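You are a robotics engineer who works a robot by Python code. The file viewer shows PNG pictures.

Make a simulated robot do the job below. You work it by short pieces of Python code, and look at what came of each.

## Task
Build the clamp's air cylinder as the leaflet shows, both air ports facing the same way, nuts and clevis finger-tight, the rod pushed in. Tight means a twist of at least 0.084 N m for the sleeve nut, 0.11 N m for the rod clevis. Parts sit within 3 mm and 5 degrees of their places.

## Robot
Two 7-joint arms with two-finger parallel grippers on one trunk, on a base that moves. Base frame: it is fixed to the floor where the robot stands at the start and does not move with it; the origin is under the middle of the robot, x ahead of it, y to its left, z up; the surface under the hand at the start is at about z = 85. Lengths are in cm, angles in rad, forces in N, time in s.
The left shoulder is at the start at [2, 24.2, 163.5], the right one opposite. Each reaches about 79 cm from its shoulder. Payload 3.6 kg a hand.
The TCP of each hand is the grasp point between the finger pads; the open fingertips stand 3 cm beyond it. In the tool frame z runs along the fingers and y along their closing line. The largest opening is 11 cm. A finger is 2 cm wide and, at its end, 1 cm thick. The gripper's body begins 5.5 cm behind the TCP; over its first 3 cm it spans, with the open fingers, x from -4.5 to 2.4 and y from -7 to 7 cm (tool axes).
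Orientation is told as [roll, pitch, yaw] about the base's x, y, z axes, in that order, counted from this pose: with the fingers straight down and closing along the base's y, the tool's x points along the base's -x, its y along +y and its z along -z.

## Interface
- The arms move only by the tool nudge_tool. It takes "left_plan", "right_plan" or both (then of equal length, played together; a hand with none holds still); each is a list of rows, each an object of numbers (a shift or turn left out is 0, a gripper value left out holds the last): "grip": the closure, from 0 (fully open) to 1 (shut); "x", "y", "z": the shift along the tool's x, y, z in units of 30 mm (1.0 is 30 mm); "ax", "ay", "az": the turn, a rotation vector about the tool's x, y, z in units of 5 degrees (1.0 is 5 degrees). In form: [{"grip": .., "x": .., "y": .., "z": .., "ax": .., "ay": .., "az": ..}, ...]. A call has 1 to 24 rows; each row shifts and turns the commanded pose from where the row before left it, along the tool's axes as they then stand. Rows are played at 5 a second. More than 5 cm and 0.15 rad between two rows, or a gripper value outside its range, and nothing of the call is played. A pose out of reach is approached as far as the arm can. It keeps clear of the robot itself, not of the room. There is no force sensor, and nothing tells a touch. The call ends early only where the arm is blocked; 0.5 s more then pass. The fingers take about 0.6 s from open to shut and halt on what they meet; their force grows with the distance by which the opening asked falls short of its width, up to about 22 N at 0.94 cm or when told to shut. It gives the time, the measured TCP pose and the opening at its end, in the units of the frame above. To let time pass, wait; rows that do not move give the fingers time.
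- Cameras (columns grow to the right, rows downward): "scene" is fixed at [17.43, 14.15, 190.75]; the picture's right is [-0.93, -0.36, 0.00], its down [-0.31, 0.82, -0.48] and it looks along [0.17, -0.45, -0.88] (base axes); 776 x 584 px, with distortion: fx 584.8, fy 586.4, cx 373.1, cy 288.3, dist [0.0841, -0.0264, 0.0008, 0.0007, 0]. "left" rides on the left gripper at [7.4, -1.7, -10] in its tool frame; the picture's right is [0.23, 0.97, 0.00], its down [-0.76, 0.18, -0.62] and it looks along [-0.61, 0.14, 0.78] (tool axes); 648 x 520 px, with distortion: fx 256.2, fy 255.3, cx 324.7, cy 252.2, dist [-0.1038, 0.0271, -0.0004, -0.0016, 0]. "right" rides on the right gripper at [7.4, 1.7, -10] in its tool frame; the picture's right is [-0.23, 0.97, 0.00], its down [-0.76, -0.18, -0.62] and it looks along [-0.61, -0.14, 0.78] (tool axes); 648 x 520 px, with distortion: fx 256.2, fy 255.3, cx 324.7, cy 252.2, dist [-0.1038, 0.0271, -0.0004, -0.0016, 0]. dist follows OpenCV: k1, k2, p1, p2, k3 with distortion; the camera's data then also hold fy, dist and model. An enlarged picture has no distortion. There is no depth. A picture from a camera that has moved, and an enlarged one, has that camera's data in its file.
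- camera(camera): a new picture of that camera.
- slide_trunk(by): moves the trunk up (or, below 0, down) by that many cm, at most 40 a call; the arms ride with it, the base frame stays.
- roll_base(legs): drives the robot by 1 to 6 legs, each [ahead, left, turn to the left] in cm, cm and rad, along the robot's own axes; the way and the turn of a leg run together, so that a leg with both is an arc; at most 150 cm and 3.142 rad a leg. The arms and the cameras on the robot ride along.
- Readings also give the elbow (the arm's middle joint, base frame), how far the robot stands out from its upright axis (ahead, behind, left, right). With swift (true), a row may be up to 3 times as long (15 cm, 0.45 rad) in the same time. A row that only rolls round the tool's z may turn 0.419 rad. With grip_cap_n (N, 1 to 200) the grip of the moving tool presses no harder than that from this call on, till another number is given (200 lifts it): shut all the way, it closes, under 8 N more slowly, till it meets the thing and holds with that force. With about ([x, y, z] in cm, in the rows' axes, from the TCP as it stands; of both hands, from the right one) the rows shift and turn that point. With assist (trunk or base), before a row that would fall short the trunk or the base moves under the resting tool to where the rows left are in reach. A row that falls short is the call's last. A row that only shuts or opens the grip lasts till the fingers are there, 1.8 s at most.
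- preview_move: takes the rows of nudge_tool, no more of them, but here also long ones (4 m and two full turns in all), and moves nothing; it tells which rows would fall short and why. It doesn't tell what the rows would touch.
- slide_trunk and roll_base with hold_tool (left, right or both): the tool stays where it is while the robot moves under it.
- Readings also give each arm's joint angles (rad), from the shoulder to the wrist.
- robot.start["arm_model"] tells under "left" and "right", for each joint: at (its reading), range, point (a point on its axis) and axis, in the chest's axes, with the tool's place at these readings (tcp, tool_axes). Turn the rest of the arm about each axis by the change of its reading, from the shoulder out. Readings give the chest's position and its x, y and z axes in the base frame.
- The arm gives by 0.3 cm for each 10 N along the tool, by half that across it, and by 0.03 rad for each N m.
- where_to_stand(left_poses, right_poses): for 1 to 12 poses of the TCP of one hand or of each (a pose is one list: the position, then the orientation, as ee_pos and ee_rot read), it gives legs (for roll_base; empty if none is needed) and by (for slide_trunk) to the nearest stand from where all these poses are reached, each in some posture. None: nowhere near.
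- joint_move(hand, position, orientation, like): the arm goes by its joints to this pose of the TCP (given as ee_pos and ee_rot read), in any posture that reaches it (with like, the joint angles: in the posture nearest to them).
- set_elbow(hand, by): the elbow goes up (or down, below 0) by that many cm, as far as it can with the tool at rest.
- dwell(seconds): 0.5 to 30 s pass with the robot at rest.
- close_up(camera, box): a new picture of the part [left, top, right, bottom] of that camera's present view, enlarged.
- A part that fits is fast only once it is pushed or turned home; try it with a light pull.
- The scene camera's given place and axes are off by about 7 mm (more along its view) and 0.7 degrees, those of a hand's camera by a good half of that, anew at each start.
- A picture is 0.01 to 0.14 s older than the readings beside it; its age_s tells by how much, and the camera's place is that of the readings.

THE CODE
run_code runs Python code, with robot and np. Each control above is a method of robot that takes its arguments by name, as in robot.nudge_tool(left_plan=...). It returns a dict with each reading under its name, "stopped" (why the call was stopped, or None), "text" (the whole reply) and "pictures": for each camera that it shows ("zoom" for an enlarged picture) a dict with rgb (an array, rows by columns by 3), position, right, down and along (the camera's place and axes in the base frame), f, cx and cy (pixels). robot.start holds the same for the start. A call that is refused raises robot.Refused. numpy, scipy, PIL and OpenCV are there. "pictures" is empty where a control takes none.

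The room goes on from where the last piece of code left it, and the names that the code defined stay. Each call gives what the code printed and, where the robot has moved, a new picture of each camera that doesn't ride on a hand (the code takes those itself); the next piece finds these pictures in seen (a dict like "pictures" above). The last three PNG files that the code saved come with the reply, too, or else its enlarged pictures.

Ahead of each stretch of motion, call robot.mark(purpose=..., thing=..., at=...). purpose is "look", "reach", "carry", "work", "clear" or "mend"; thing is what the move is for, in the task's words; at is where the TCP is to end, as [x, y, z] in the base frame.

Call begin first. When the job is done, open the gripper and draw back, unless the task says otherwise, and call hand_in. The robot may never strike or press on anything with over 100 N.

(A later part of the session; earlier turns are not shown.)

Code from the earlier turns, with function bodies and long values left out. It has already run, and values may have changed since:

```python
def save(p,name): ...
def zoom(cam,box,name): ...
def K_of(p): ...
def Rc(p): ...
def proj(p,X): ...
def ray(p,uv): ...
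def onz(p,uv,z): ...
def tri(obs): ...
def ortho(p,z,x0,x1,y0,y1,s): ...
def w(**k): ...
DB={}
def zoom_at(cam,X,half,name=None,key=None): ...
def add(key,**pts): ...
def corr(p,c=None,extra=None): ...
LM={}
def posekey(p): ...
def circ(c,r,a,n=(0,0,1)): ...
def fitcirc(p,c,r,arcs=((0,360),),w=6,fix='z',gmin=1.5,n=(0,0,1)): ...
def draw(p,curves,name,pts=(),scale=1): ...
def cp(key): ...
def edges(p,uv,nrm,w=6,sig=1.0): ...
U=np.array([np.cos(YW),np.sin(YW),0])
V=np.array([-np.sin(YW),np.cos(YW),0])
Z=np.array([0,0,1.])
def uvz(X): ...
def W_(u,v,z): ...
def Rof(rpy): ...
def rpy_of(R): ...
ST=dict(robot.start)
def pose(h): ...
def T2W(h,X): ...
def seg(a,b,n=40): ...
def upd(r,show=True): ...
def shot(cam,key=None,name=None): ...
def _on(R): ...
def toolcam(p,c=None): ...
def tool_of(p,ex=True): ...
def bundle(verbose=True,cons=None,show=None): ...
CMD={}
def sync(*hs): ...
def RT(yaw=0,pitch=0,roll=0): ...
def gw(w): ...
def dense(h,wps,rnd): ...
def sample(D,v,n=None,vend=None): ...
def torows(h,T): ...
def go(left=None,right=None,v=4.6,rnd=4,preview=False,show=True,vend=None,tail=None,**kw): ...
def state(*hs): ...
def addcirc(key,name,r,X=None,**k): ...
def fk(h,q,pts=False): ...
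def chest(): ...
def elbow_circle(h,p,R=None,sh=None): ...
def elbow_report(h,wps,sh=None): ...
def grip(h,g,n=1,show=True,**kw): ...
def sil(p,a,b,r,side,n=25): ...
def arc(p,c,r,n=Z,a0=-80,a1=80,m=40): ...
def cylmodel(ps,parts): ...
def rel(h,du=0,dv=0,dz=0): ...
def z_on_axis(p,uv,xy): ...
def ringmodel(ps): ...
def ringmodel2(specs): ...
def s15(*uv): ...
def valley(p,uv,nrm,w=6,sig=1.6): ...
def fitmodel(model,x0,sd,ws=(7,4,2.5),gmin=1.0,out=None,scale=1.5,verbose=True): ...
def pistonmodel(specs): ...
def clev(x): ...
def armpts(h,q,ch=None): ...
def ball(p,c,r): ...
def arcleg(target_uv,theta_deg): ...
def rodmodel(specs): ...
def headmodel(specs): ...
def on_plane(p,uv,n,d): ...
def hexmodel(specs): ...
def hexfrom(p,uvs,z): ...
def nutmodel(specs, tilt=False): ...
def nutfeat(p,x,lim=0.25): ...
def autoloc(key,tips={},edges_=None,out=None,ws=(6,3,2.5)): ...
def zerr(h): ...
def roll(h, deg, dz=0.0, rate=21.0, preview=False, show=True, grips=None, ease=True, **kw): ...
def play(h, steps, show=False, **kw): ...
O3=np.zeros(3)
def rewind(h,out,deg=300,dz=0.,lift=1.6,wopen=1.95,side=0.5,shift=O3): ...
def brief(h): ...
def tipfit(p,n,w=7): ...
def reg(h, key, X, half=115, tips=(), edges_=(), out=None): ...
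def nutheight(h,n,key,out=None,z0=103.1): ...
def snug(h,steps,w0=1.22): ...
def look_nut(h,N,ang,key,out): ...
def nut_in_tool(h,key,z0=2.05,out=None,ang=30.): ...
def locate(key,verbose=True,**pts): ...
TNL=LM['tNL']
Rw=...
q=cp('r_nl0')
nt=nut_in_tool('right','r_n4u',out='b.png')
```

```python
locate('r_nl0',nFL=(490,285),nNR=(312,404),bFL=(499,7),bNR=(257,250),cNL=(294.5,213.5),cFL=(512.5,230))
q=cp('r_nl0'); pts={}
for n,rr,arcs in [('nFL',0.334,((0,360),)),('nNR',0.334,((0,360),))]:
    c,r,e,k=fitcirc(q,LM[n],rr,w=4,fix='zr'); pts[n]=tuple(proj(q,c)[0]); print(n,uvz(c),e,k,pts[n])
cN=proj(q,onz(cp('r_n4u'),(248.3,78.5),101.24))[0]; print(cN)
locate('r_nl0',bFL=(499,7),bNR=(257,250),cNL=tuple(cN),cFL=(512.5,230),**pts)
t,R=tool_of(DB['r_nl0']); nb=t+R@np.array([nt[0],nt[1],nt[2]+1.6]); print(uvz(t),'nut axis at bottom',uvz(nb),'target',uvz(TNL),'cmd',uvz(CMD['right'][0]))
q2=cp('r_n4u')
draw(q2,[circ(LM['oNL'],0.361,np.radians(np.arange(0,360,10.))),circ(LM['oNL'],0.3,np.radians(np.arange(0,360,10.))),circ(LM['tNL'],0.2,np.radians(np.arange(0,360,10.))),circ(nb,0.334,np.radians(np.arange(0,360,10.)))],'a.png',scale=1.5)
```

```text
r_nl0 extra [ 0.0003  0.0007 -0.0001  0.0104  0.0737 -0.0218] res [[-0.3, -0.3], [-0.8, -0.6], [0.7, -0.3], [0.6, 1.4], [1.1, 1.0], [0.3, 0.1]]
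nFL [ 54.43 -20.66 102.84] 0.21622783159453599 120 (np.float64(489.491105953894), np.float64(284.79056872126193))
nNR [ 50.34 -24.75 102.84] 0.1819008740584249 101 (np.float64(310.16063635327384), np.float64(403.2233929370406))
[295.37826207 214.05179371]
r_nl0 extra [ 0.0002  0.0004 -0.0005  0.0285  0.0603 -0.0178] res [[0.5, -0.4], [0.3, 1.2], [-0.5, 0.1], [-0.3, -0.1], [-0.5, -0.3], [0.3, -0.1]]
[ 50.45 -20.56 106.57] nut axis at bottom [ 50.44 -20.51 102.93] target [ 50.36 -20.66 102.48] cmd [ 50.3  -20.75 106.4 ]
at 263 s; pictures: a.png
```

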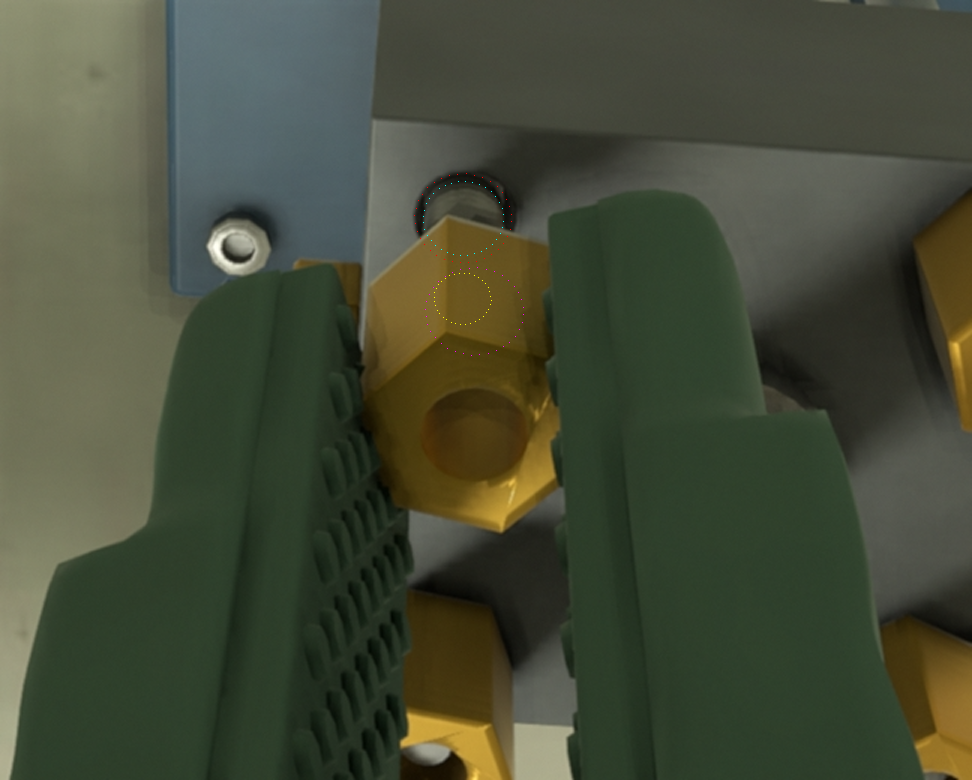

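```python
T=TNL.copy(); d=T-W_(52.41,-22.71,0); d[2]=0; OUT=d/np.linalg.norm(d)
Rw=[(rel('right',-0.07,-0.13,-0.2),None,None),(rel('right',-0.07,-0.13,-1.4),None,None)]
go(right=Rw,rnd=0.2,v=0.35,vend=3)
brief('right')
x=nutheight('right','tNL','r_nl1',out='a.png',z0=103.3)
nt=nut_in_tool('right','r_n4v')
```

```text
right uvz [ 50.34 -20.7  105.33] rpy [ -0.1  -0.2 -72.4] err [0.11 0.18 0.33] [-0.23  0.07 -0.39] w 1.24 elbow [ 43.27 -48.42 120.36] q [ 1.38 -0.09 -1.36  1.39  2.02 -2.17 -2.84]
t 264.5 chest [ 11.65 -29.77 127.95]
tcp [ 50.39 -20.73 105.31] err [0.16 0.15 0.31] yawerr -0.39 w 1.24 j7 -2.84 t 264.5
nut [ 50.431 -20.659 103.311] lag -0.3 gap 0.491
right nut in tool: x 0.125 y 0.022 top z 1.961 ang -0.2
at 265 s; pictures: scene, a.png
```

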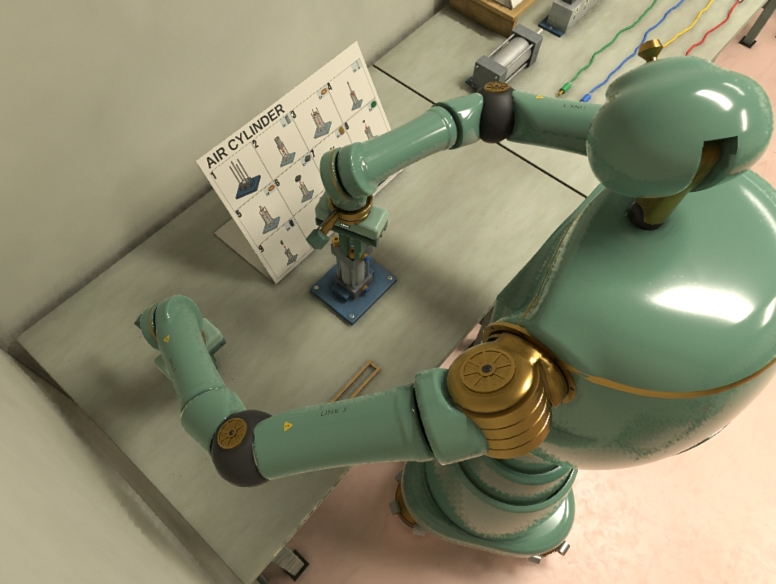

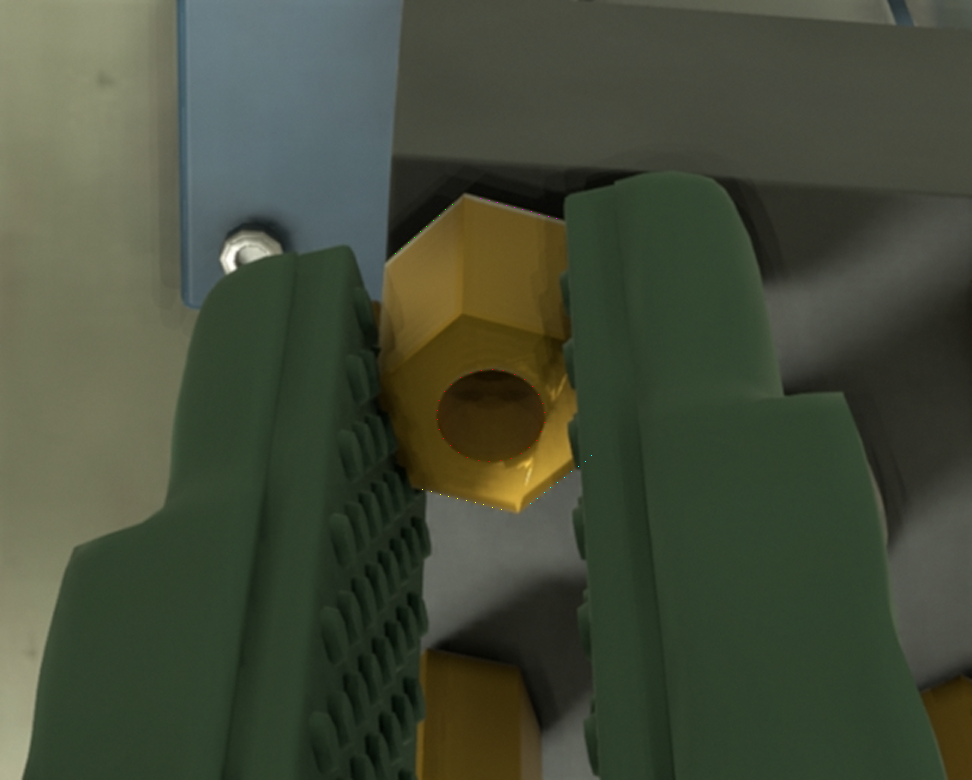

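```python
robot.mark(purpose='work',thing='sleeve nut',at=list(map(float,CMD['right'][0])))
roll('right',354,rate=23,preview=True)
try:
    roll('right',354,show=False,rate=23,about=[0.08,0.0,0.0])
except robot.Refused as e:
    print('refused',e); roll('right',354,show=False,rate=23)
brief('right'); x=nutheight('right','tNL','r_nl2',out='a.png',z0=103.2); nt=nut_in_tool('right','r_n4v'); state('right')
roll('right',-360,rate=23,preview=True)
```

```text
every row is in reach
tcp [ 50.36 -20.72 105.17] err [0.13 0.16 0.17] yawerr -0.55 w 1.24 j7 2.82 t 268.3
nut [ 50.297 -20.541 103.263] lag -0.1 gap 0.443
right nut in tool: x 0.103 y 0.016 top z 1.980 ang 0.2
right uvz [ 50.39 -20.77 105.13] rpy [  0.    0.2 -66.5] err [0.16 0.11 0.13] [ 0.17  0.01 -0.55] w 1.24 elbow [ 41.62 -45.01 137.75] q [ 2.03 -0.22 -2.17  1.39  2.48 -1.21  2.82]
t 268.3 chest [ 11.55 -29.71 128.16]
every row is in reach
at 268 s; pictures: scene, a.png
```

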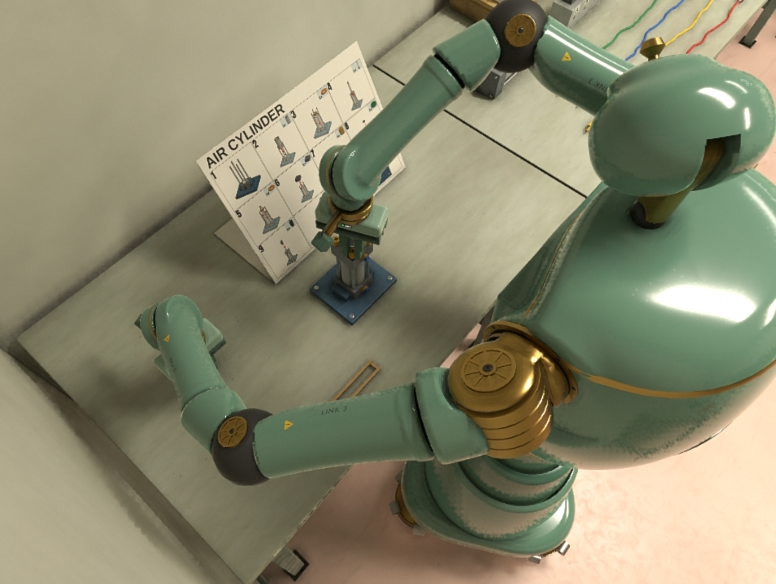

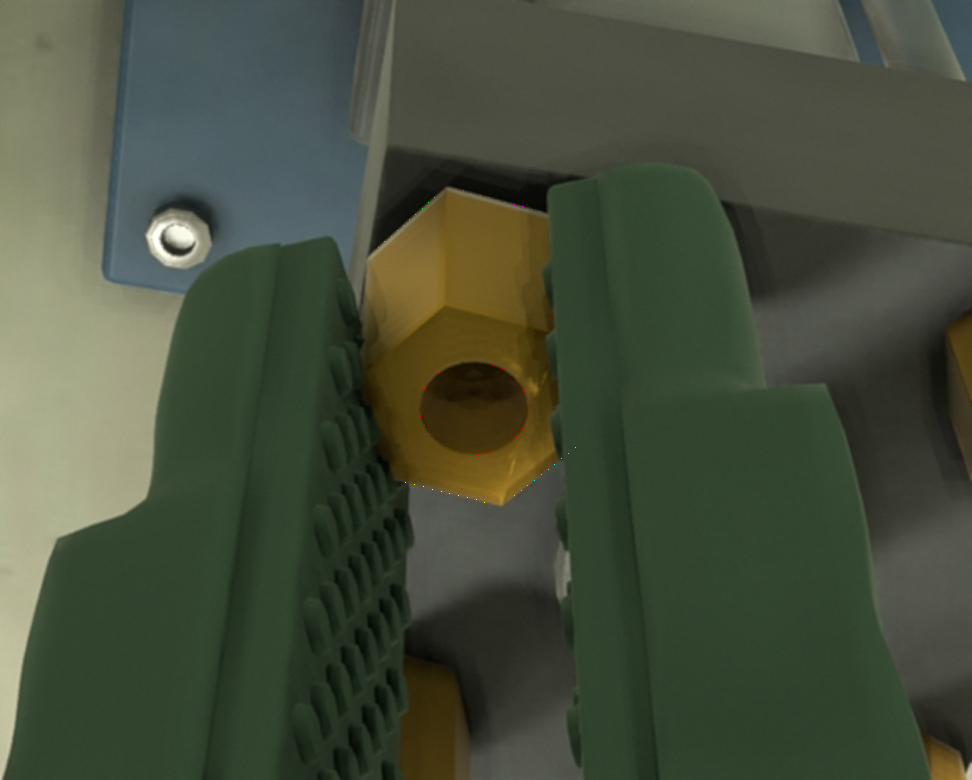

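```python
rewind('right',OUT,deg=360,dz=0.0,shift=W_(-0.02,0.06,0)); brief('right')
nt=nut_in_tool('right','r_n4v',out='a.png')
if 1.2<ST['right_gripper_width']<1.31 and abs(nt[0])<0.2:
    roll('right',300,show=False,rate=23); brief('right')
    nt=nut_in_tool('right','r_n4v',out='b.png')
state('right')
```

```text
tcp [ 50.35 -20.66 105.09] err [0.14 0.16 0.09] yawerr -0.09 w 1.24 j7 -2.81 t 273.3
right nut in tool: x 0.093 y 0.020 top z 1.917 ang -0.1
tcp [ 50.36 -20.69 105.02] err [0.15 0.13 0.02] yawerr -0.44 w 1.24 j7 1.99 t 276.7
right nut in tool: x 0.099 y 0.022 top z 1.887 ang 0.1
right uvz [ 50.32 -20.73 105.  ] rpy [ 0.2 -0.1 -6.4] err [0.11 0.09 0.  ] [ 0.13 -0.13 -0.44] w 1.24 elbow [ 44.01 -47.68 131.93] q [ 1.81 -0.12 -1.89  1.39  2.24 -1.51  1.99]
t 276.7 chest [ 11.64 -29.74 127.91]
at 277 s; pictures: scene, a.png, b.png
```

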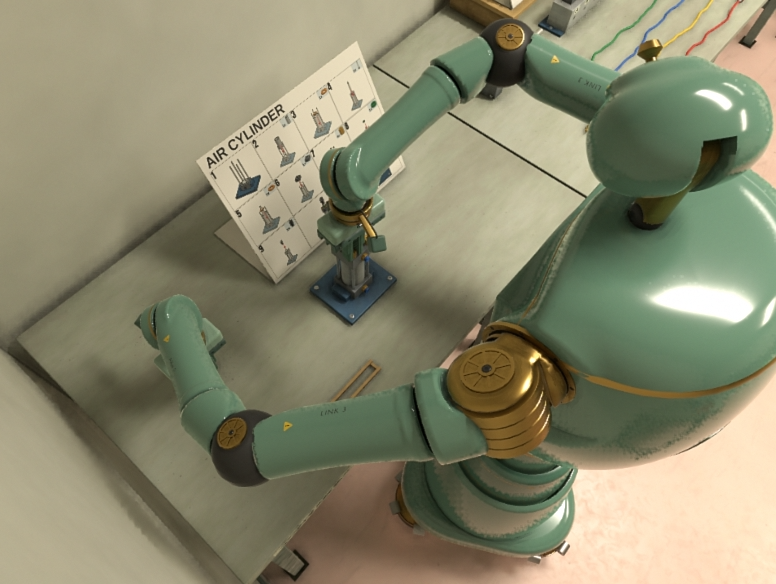

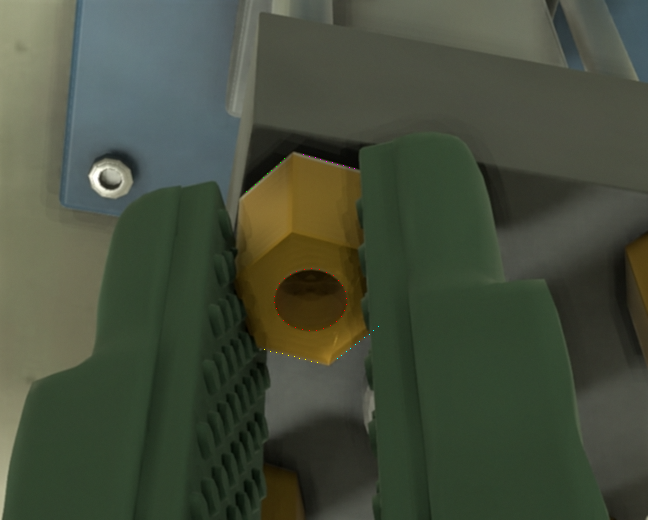

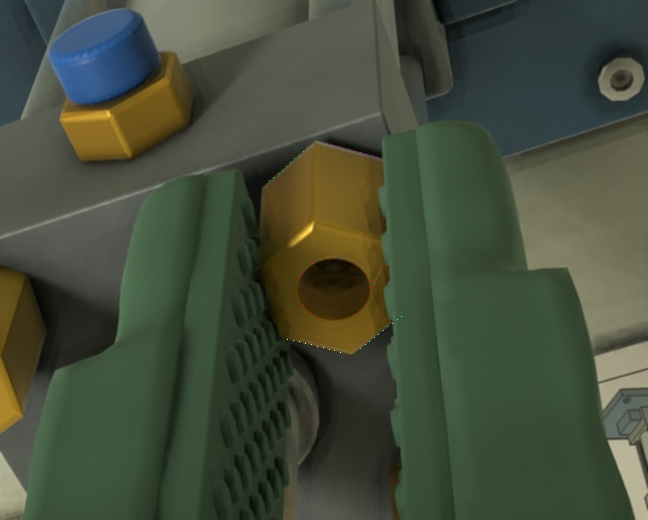

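```python
for i in range(2):
    rewind('right',OUT,deg=300,dz=-0.04 if i==0 else -0.08,shift=W_(0,0.03,0) if i==0 else O3); brief('right')
    if not 1.2<ST['right_gripper_width']<1.31: print('odd grip'); break
    roll('right',300,show=False,rate=23); brief('right')
    nt=nut_in_tool('right','r_n4v',out='b.png')
```

```text
tcp [ 50.37 -20.75 105.05] err [0.16 0.04 0.09] yawerr -0.38 w 1.24 j7 -2.82 t 281.3
tcp [ 50.36 -20.65 105.04] err [0.15 0.14 0.08] yawerr -0.21 w 1.24 j7 1.97 t 284.8
right nut in tool: x 0.082 y 0.018 top z 1.951 ang 0.1
tcp [ 50.42 -20.66 104.95] err [0.21 0.13 0.07] yawerr -0.09 w 1.24 j7 -2.81 t 289.4
tcp [ 50.5  -20.73 104.88] err [0.29 0.06 0.  ] yawerr -0.21 w 1.24 j7 2.00 t 292.9
right nut in tool: x 0.086 y 0.017 top z 1.931 ang -0.0
at 293 s; pictures: scene, b.png
```

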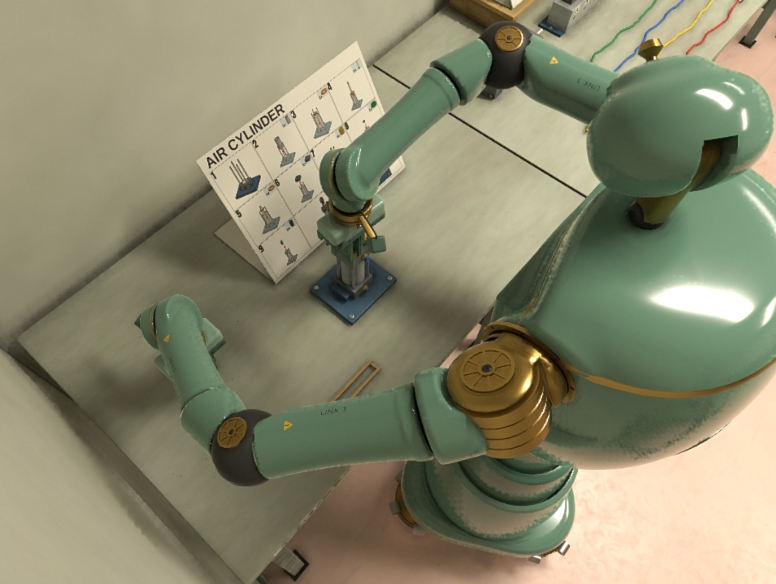

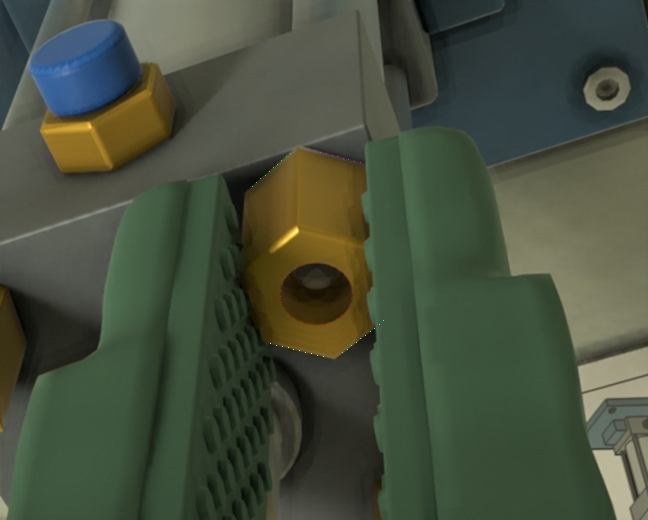

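```python
rewind('right',OUT,deg=300,dz=-0.06); brief('right')
w0=ST['right_gripper_width']
if 1.2<w0<1.31:
    tot=0
    for a in [240,45,40,38]:
        roll('right',a,show=False,rate=23); tot+=a; print(tot,end=': '); brief('right')
        if ST['right_gripper_width']>1.33: break
    p=zoom_at('right',T2W('right',[0,0,2.5])[0],56,'b.png','r_nl6'); state('right')
```

```text
tcp [ 50.49 -20.73 104.91] err [0.28 0.06 0.09] yawerr -0.55 w 1.24 j7 -2.82 t 297.4
240: tcp [ 50.46 -20.67 104.81] err [ 0.25  0.12 -0.01] yawerr -0.11 w 1.25 j7 1.04 t 300.2
285: tcp [ 50.51 -20.72 104.9 ] err [0.3  0.07 0.08] yawerr -0.32 w 1.34 j7 1.75 t 301.1
right uvz [ 50.51 -20.68 104.81] rpy [-0.1  0.1  8.7] err [ 0.3   0.11 -0.01] [-0.04  0.07 -0.32] w 1.34 elbow [ 43.81 -48.06 130.98] q [ 1.76 -0.11 -1.85  1.38  2.2  -1.56  1.75]
t 301.1 chest [ 11.63 -29.83 128.23]
at 301 s; pictures: scene, b.png
```

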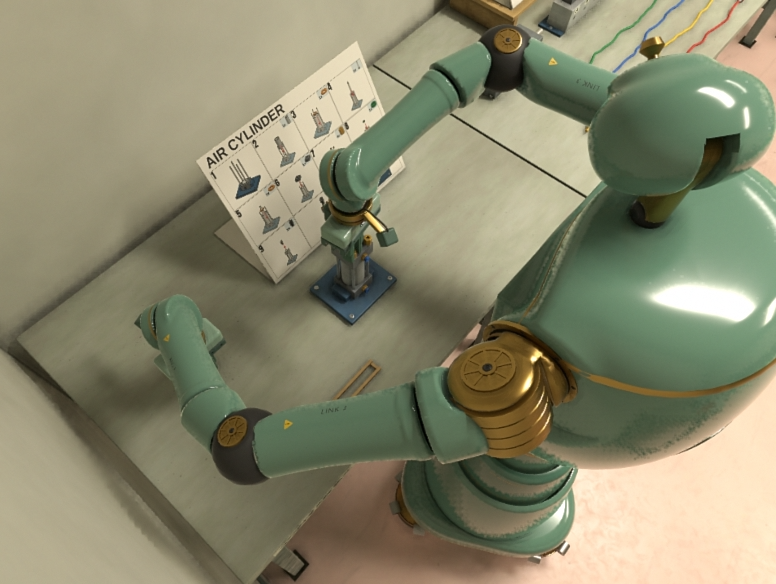

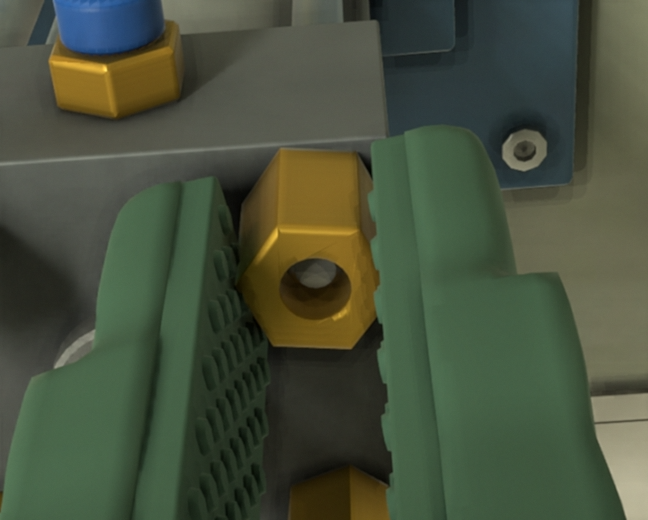

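```python
def ring_in_tool(h,key,z0=2.19,out=None):
    p=zoom_at(h,T2W(h,[0,0,z0+.3])[0],62,None,key); q=toolcam(p)
    F=np.array([U,V,Z]).T@np.diag([-1.,1,-1])
    q=dict(q,position=F@q['position'],right=F@q['right'],down=F@q['down'],along=F@q['along'])
    arcs=[(0.848,0,-180,180),(1.447,0,-55,55),(1.447,0,130,230),(1.447,-0.98,-40,40)]
    x=fitmodel(ringmodel2([(q,arcs)]),[0,0,-z0,0,0],[.5,.2,.2,.05,.05],ws=(9,4,2.5),out=[out],verbose=True,scale=1)
    print(h,'ring in tool: x %.3f y %.3f top z %.3f tilt %.2f %.2f'%(-x[0],x[1],-x[2],np.degrees(x[3]),np.degrees(x[4]))); return np.array([-x[0],x[1],-x[2]])
rt=ring_in_tool('left','l_gt',out='a.png')
Lw=[(rel('left',0,-0.2,4),None,None),(W_(58,2,101),None,None),(W_(53.3,-14,111.5),None,None),(W_(52.15,-22,111.5),RT(180),None),(W_(52.15,-22.85,109.4),RT(180),None)]
elbow_report('left',[(w[0],RT(180)) for w in Lw])
go(left=Lw,preview=True)
```

```text
fit ['64/90:-0.2', '4/27:1.5', '22/25:-0.2', '17/20:0.3']
left ring in tool: x 0.079 y -0.040 top z 1.972 tilt 4.18 -0.20
[60.08  9.91 92.2 ] dist 51.7 r 15.5 centre [ 38.19   2.56 119.19] max v 17.4 min z 104.5
[ 58.   2. 101.] dist 45.6 r 19.7 centre [ 37.43  -1.55 123.77] max v 17.9 min z 104.4
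[ 53.3 -14.  111.5] dist 40.5 r 22.3 centre [ 35.29 -10.19 129.4 ] max v 11.6 min z 107.1
[ 52.15 -22.   111.5 ] dist 41.8 r 21.7 centre [ 34.56 -14.5  129.4 ] max v 5.5 min z 107.7
[ 52.15 -22.85 109.4 ] dist 42.1 r 21.6 centre [ 34.54 -14.95 128.26] max v 4.7 min z 106.7
13 rows; left hand would fall short: row 9, 10, 11, 12, 13 (row 9: the arm would meet the other arm; short by 0.7 cm and 0.0 rad; the last pose is in reach with the trunk moved by -20.0 cm; with assist the robot looks for a place from which the rows are in reach)
at 301 s; pictures: scene, a.png
```

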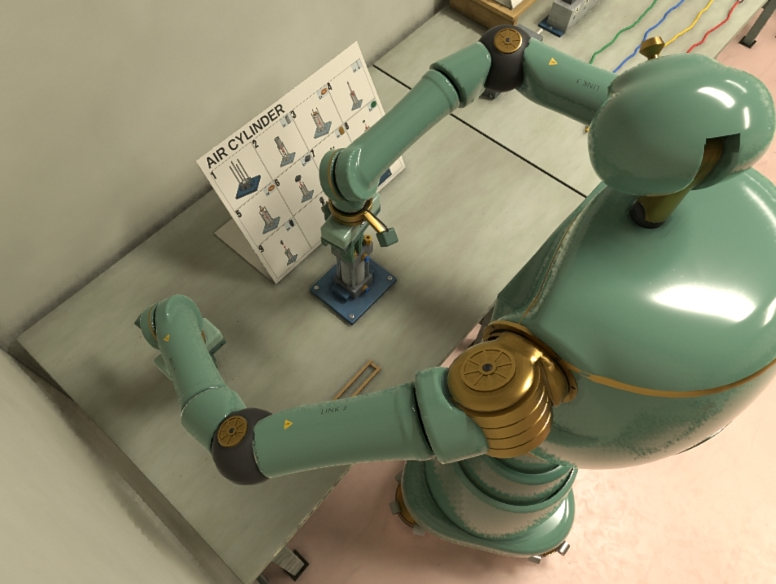

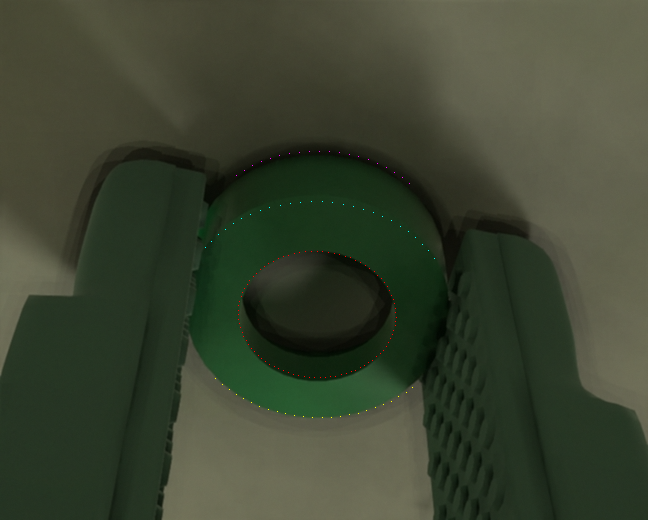

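```python
play('right',[(O3,13,None),(O3,0,gw(1.95))]); state('right')
Rw=[(rel('right',-0.1,0.1,6),None,None),(W_(46,-32,113),RT(5),None),(W_(38,-56,113),RT(25),gw(2.5))]
robot.mark(purpose='carry',thing='green ring',at=list(map(float,W_(52.42,-22.7,104.4))))
go(left=Lw,right=Rw,preview=True)
go(left=Lw,right=Rw,rnd=2.5,v=4.0,vend=3.5)
p=zoom_at('left',W_(52.42,-22.7,102.5),125,'a.png','l_g3'); q=cp('l_g3')
LM['nNL']=np.r_[LM['tNL'][:2],102.84]
for n in ['cFR','cFL','nFL','nNR','nFR','nNL','bNL','bFL','bNR','bFR']: print(n,np.round(proj(q,LM[n])[0],1))
rt=ring_in_tool('left','l_gt2',out='b.png')
```

```text
right uvz [ 50.28 -20.59 104.88] rpy [ 0.   0.1 -4.4] err [0.07 0.2  0.06] [ 0.05  0.1  -0.44] w 2.02 elbow [ 43.67 -47.67 131.71] q [ 1.79 -0.12 -1.88  1.38  2.23 -1.52  1.96]
t 301.9 chest [ 11.6  -29.84 128.24]
13 rows; every row is in reach
left uvz [ 52.44 -22.8  109.43] rpy [  0.   -0.3 179.5] err [0.29 0.05 0.03] [ 0.1   0.27 -0.52] w 2.78 elbow [ 43.25   4.65 128.  ] q [ 1.68  0.44 -1.57  1.79  2.22 -1.92 -1.17]
right uvz [ 37.84 -55.83 113.07] rpy [-0.1  0.1 24.7] err [-0.16  0.17  0.07] [-0.07  0.11 -0.33] w 2.41 elbow [ 26.13 -82.05 132.55] q [ 2.1   1.2  -1.85  2.49  2.37 -1.86  1.41]
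t 305.3 chest [ 11.67 -29.89 127.42]
cFR [434.8 194.5]
cFL [240.6 148. ]
nFL [258.  201.2]
nNR [368.5 361.6]
nFR [408.6 235.4]
nNL [236.8 335.8]
bNL [190.1 212.1]
bFL [210.9 -12.1]
bNR [405.3 260.1]
bFR [470.4  59.1]
fit ['56/90:0.4', '0/27:0.0', '25/25:-0.1', '20/20:-0.3']
left ring in tool: x -0.085 y 0.001 top z 2.238 tilt 2.23 0.07
at 305 s; pictures: scene, a.png, b.png
```

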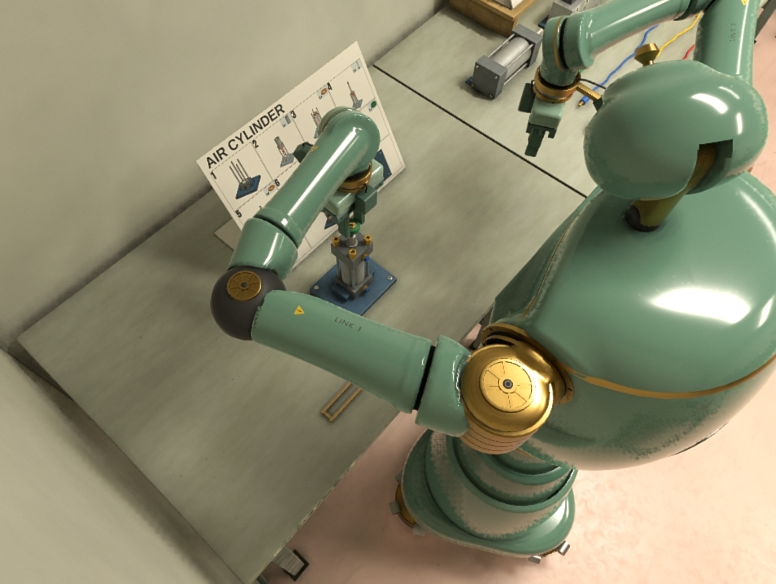

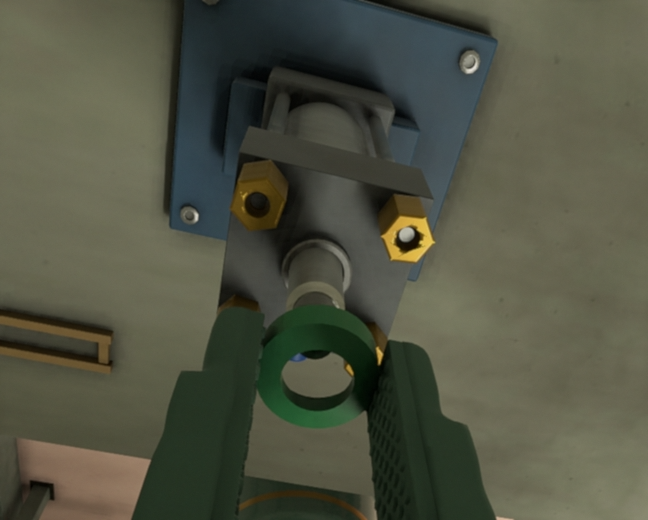

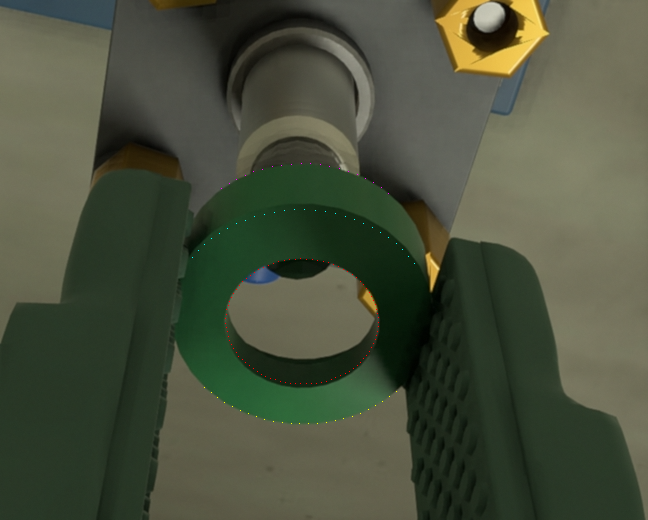

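```python
locate('l_g3',nFL=(257.5,204.5),nFR=(407.5,238.5),bNL=(189,214.5),bFR=(469,62),cFL=(239.5,151),cFR=(434,198))
q=cp('l_g3'); pts={}
for n in ['nFL','nFR']:
    c,r,e,k=fitcirc(q,LM[n],0.334,w=4,fix='zr'); pts[n]=tuple(proj(q,c)[0]); print(n,uvz(c),e,k,pts[n])
locate('l_g3',bNL=(189,214.5),bFR=(469,62),cFL=(239.5,151),cFR=(434,198),**pts)
t,R=tool_of(DB['l_g3']); q=cp('l_gt2')
def ringw(q,t,R,out=None):
    c0=t+R@np.array([0,0,2.19]); arcs=[(0.848,0,-100,100),(1.447,0,130,230),(1.447,-0.98,-40,40)]
    return fitmodel(ringmodel2([(q,arcs)]),[*uvz(c0),0,0],[.5,.5,.01,.002,.002],ws=(9,4,2.5),out=[out],scale=1.5)
x=ringw(q,t,R,'a.png'); print('tcp',uvz(t),'ring',np.round(x,3),'cmd',uvz(CMD['left'][0]))
# boss and rod shoulder
c,r,e,k=fitcirc(q,W_(52.44,-22.67,101.6),1.035,arcs=((-120,80),),w=5,fix='zr'); print('boss',uvz(c),e,k)
sp=[(q,[(0.8,0,-70,70)])]
x2=fitmodel(ringmodel2(sp),[52.44,-22.68,104.3,0,0],[.3,.3,.001,.001,.001],ws=(7,4,2.5),out=['b.png']); print('shoulder',np.round(x2,3))
```

```text
l_g3 extra [ 0.0007  0.0006 -0.0002  0.0714 -0.0252 -0.0038] res [[-0.3, 0.1], [-0.1, 0.1], [0.6, -0.4], [0.3, -0.4], [0.3, 0.5], [-0.4, -0.3]]
nFL [ 54.44 -20.64 102.84] 0.10662168129900632 120 (np.float64(256.7766244329913), np.float64(204.49121317784872))
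nFR [ 54.42 -24.76 102.84] 0.49167989072978824 100 (np.float64(407.10204822040237), np.float64(239.52675305918578))
l_g3 extra [ 0.0005  0.0005 -0.0002  0.076  -0.0398 -0.0174] res [[0.4, -0.3], [0.2, -0.2], [-0.1, 0.8], [-0.7, 0.0], [-0.0, 0.5], [-0.1, -0.6]]
fit ['48/50:0.3', '25/25:-0.1', '20/20:-0.3']
tcp [ 52.35 -22.78 109.41] ring [ 5.22480e+01 -2.27820e+01  1.07162e+02 -3.30000e-02 -0.00000e+00] cmd [ 52.15 -22.85 109.4 ]
boss [ 52.42 -22.67 101.6 ] 0.42432078485091274 58
fit ['18/35:0.2']
shoulder [ 52.401 -22.696 104.3    -0.      0.   ]
at 305 s; pictures: a.png, b.png
```

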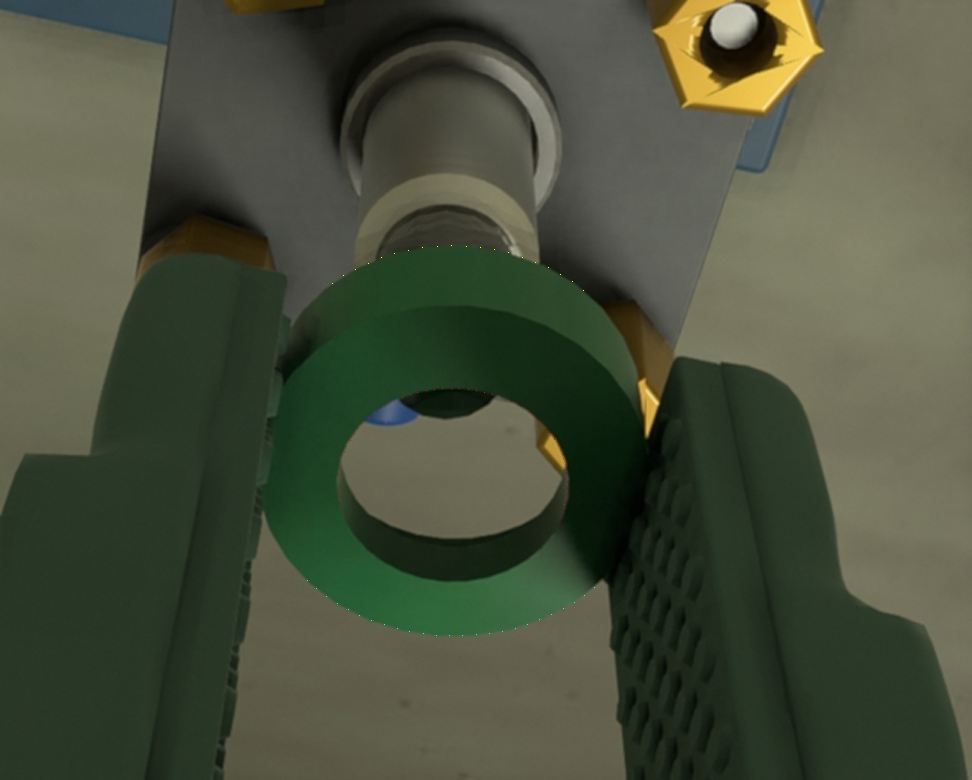

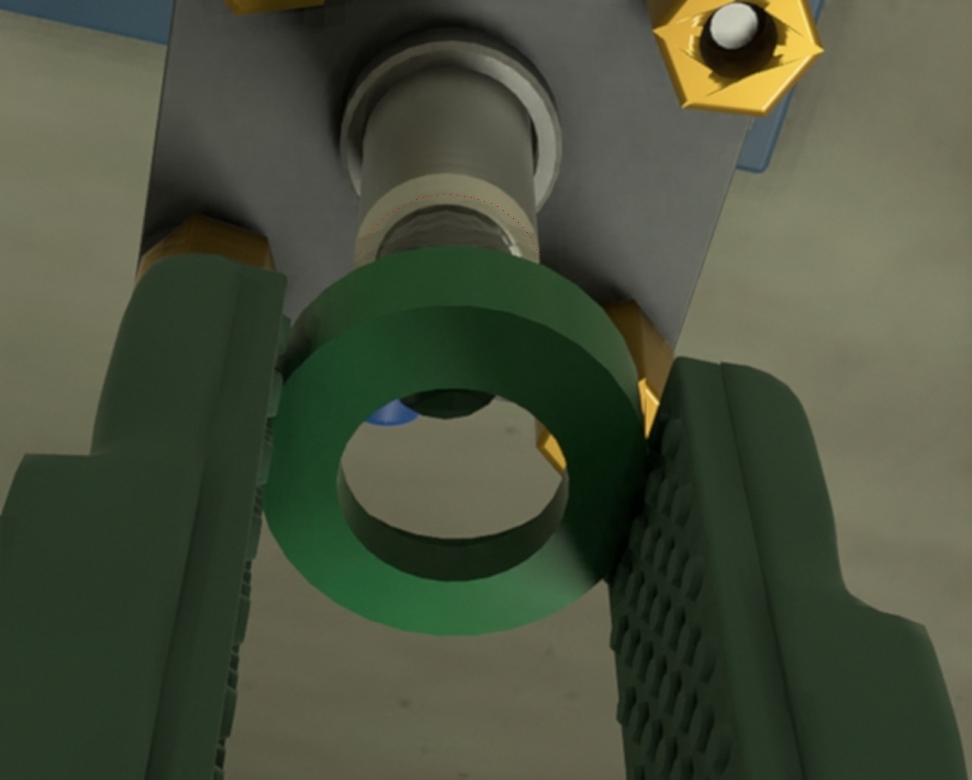

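```python
Lw=[(rel('left',0.15,0.09,-0.35),None,None),(rel('left',0.15,0.09,-2.0),None,None)]
go(left=Lw,rnd=0.3,v=0.6,vend=2.5)
p=zoom_at('left',W_(52.42,-22.7,103),125,'a.png','l_g4'); q=cp('l_g4')
for n in ['cFR','cFL','nFL','nFR','bNL','bFR']: print(n,np.round(proj(q,LM[n])[0],1))
p=zoom_at('left',W_(52.42,-22.7,104),62,'b.png','l_g4b')
```

```text
left uvz [ 52.61 -22.65 107.31] rpy [  0.   -0.2 179.5] err [ 0.31  0.11 -0.09] [ 0.08  0.21 -0.52] w 2.78 elbow [ 43.46   4.82 126.85] q [ 1.64  0.44 -1.58  1.78  2.17 -1.9  -1.19]
t 307.0 chest [ 11.67 -29.92 127.42]
cFR [445.2 176.3]
cFL [232.  126.3]
nFL [251.  186.7]
nFR [416.9 223.3]
bNL [180.4 177.4]
bFR [478.2  18.5]
at 307 s; pictures: scene, a.png, b.png
```

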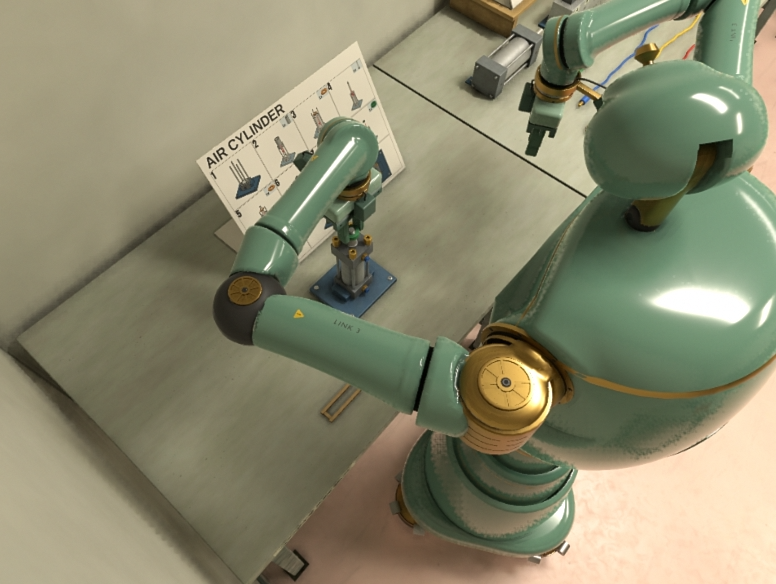

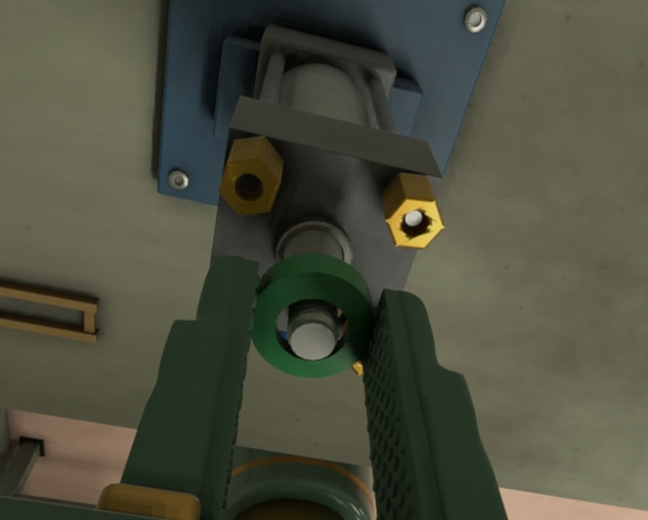

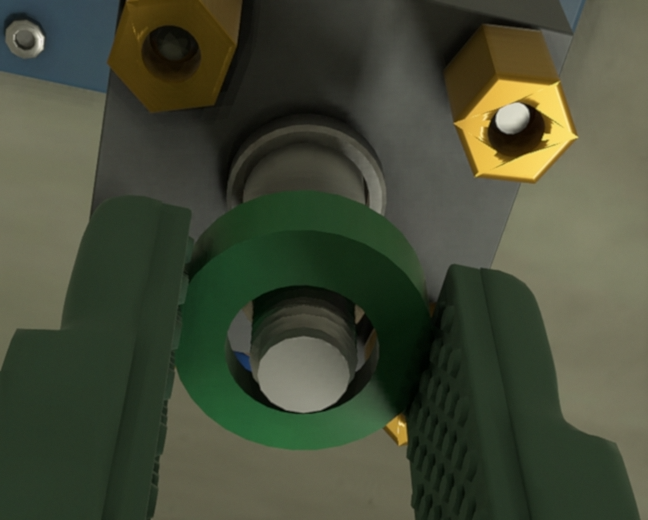

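```python
locate('l_g4',nFL=(248,187.5),nFR=(414.5,224),bNL=(178,179),bFR=(475.5,19.5),cFL=(229,127),cFR=(443,177))
q=cp('l_g4'); pts={}
for n in ['nFL','nFR']:
    c,r,e,k=fitcirc(q,LM[n],0.334,w=4,fix='zr'); pts[n]=tuple(proj(q,c)[0]); print(n,uvz(c),e,k,pts[n])
t,R=tool_of(DB['l_g4']); q=cp('l_g4b')
c0=t+R@np.array([0,0,2.22]); arcs=[(0.848,0,-100,100),(1.447,0,130,230),(1.447,0,-50,50),(1.447,-0.98,-40,40)]
x=fitmodel(ringmodel2([(q,arcs)]),[*uvz(c0),0,0],[.5,.5,.1,.02,.002],ws=(9,4,2.5),out=['a.png'],scale=1.5); print('tcp',uvz(t),'ring',np.round(x,3))
c,r,e,k=fitcirc(q,W_(52.42,-22.69,105.6),0.47,w=8,fix='z'); print('tip',uvz(c),r,e,k)
c,r,e,k=fitcirc(q,W_(52.44,-22.67,101.6),1.035,arcs=((-110,70),),w=5,fix='zr'); print('boss',uvz(c),e,k)
```

```text
l_g4 extra [ 0.0011  0.0006 -0.     -0.0005 -0.0552 -0.009 ] res [[0.0, 0.2], [-0.4, 0.2], [0.7, -0.8], [0.6, -0.2], [0.1, 0.3], [-0.6, 0.1]]
nFL [ 54.45 -20.66 102.84] 0.1962794437808874 120 (np.float64(248.39865684400218), np.float64(187.1045552743092))
nFR [ 54.45 -24.76 102.84] 0.4255270323796264 94 (np.float64(414.267183074414), np.float64(223.856520444166))
fit ['46/50:0.1', '25/25:-0.1', '0/25:0.0', '20/20:-0.2']
tcp [ 52.5  -22.67 107.43] ring [ 5.23850e+01 -2.26700e+01  1.05166e+02 -3.20000e-02 -0.00000e+00]
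tip [ 52.35 -22.7  105.6 ] 0.5015648231352461 0.17399915973460212 118
boss [ 52.43 -22.7  101.6 ] 0.38893042517158616 55
at 307 s; pictures: a.png
```

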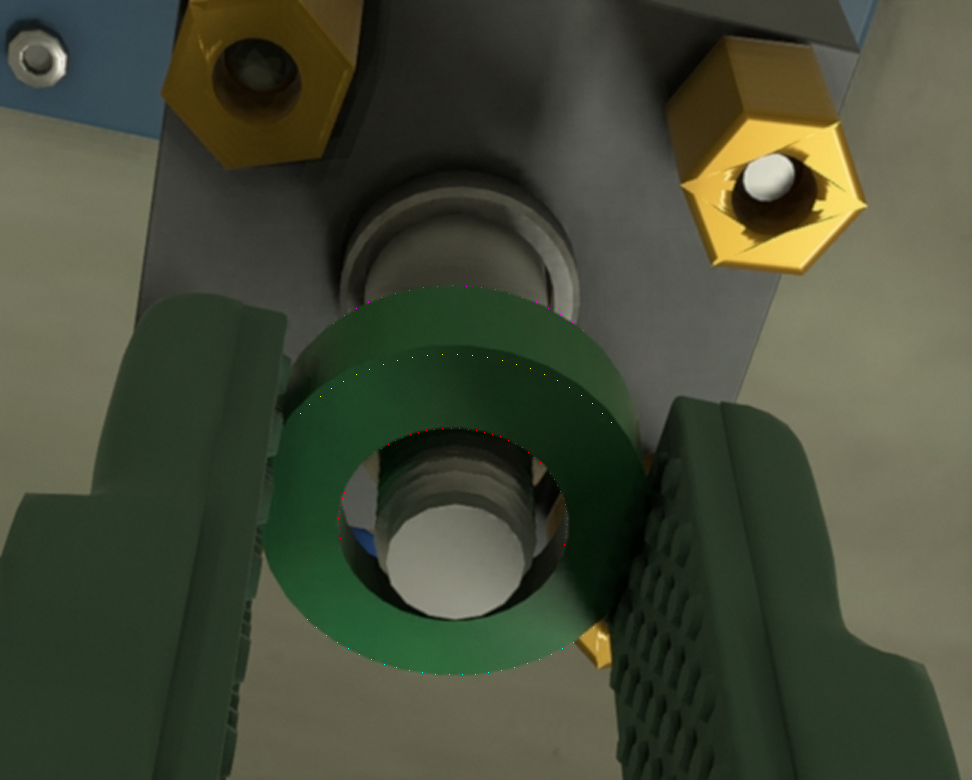

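```python
go(left=[(rel('left',-0.02,-0.02,-2.95),None,None)],v=0.45,vend=3)
brief('left')
p=zoom_at('left',W_(52.42,-22.7,102.5),125,'a.png','l_g5'); q=cp('l_g5')
for n in ['cFR','cFL','nFL','nFR','bNL','bFR']: print(n,np.round(proj(q,LM[n])[0],1))
p=zoom_at('left',W_(52.42,-22.7,102.3),62,'b.png','l_g5b')
p=zoom_at('right',W_(52.42,-22.7,102.3),54,'c.png','r_g5b')
```

```text
left uvz [ 52.63 -22.62 104.69] rpy [  0.   -0.3 179.5] err [0.35 0.16 0.24] [ 0.1   0.27 -0.52] w 2.78 elbow [ 43.09   4.82 124.94] q [ 1.57  0.44 -1.59  1.78  2.09 -1.86 -1.21]
t 309.1 chest [ 11.64 -29.92 127.43]
tcp [ 52.65 -22.67 104.64] err [0.37 0.11 0.19] yawerr -0.52 w 2.78 j7 -1.21 t 309.1
cFR [466.5 167.8]
cFL [218.  113.2]
nFL [239.5 186.8]
nFR [434.5 226.5]
bNL [172.8 142.2]
bFR [496.  -27.9]
at 309 s; pictures: scene, a.png, b.png, c.png
```

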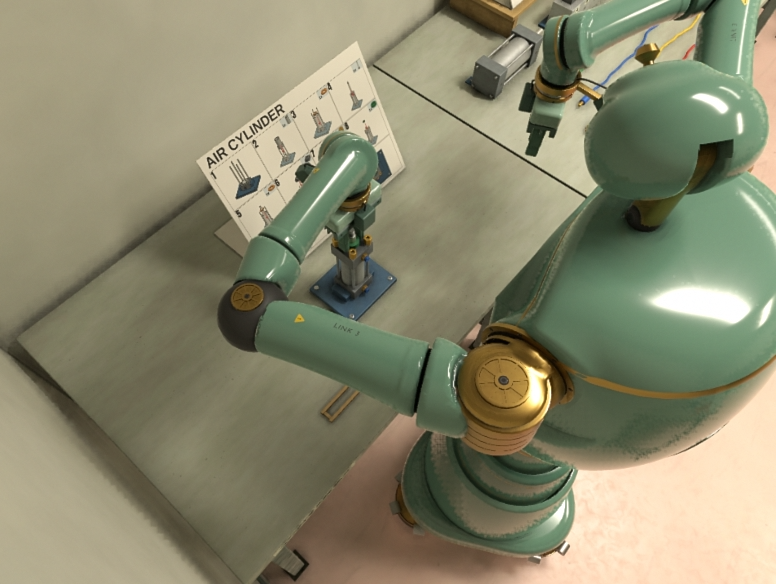

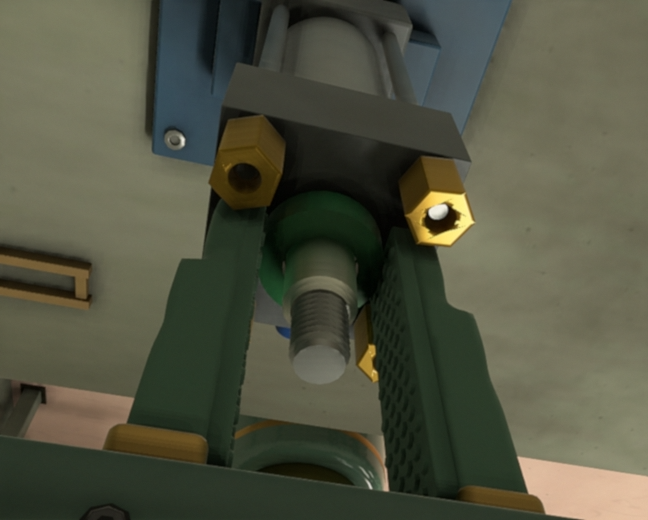

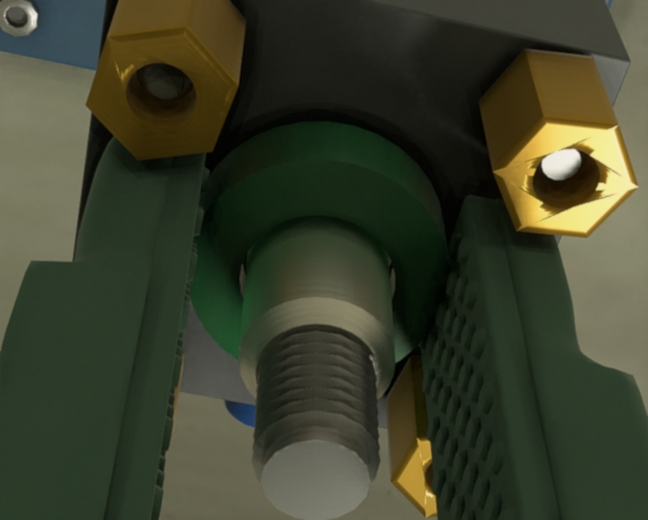

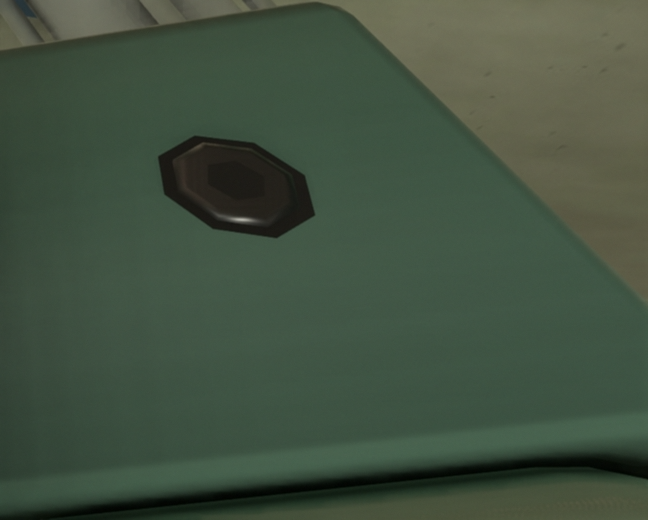

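```python
locate('l_g5',nFL=(244,178),nFR=(439,217.5),bNL=(175,139),cFL=(222,106),cFR=(471.5,161))
def ringgap(key,keyb,out):
    q=cp(key); pts={}
    for n in ['nFL','nFR']:
        c,r,e,k=fitcirc(cp(keyb),LM[n],0.334,w=6,fix='zr'); print(n,uvz(c),e,k)
    t,R=tool_of(DB[key]); q=cp(keyb)
    x=fitmodel(ringmodel2([(q,[(1.447,0,-50,50)])]),[52.43,-22.69,101.4,0,0],[.001,.1,.5,.0001,.0001],ws=(12,5,2.5),out=[out],scale=1.5,gmin=0.5)
    print('tcp',uvz(t),'ring bottom',np.round(x,3),'gap %.3f'%(x[2]-101.24)); return x
x=ringgap('l_g5','l_g5b','a.png')
```

```text
l_g5 extra [-2.000e-04  1.000e-04  3.000e-04 -1.394e-01  1.074e-01  7.070e-02] res [[-0.2, 0.2], [0.3, 0.8], [-0.2, -0.5], [0.0, -1.2], [-0.5, -1.0]]
nFL [ 54.44 -20.66 102.84] 0.16586753347319577 102
nFR [ 54.44 -24.78 102.84] 0.3871886942993811 96
fit ['25/25:-0.0']
tcp [ 52.5  -22.66 104.65] ring bottom [ 52.43  -22.654 101.478   0.      0.   ] gap 0.238
at 309 s; pictures: a.png
```

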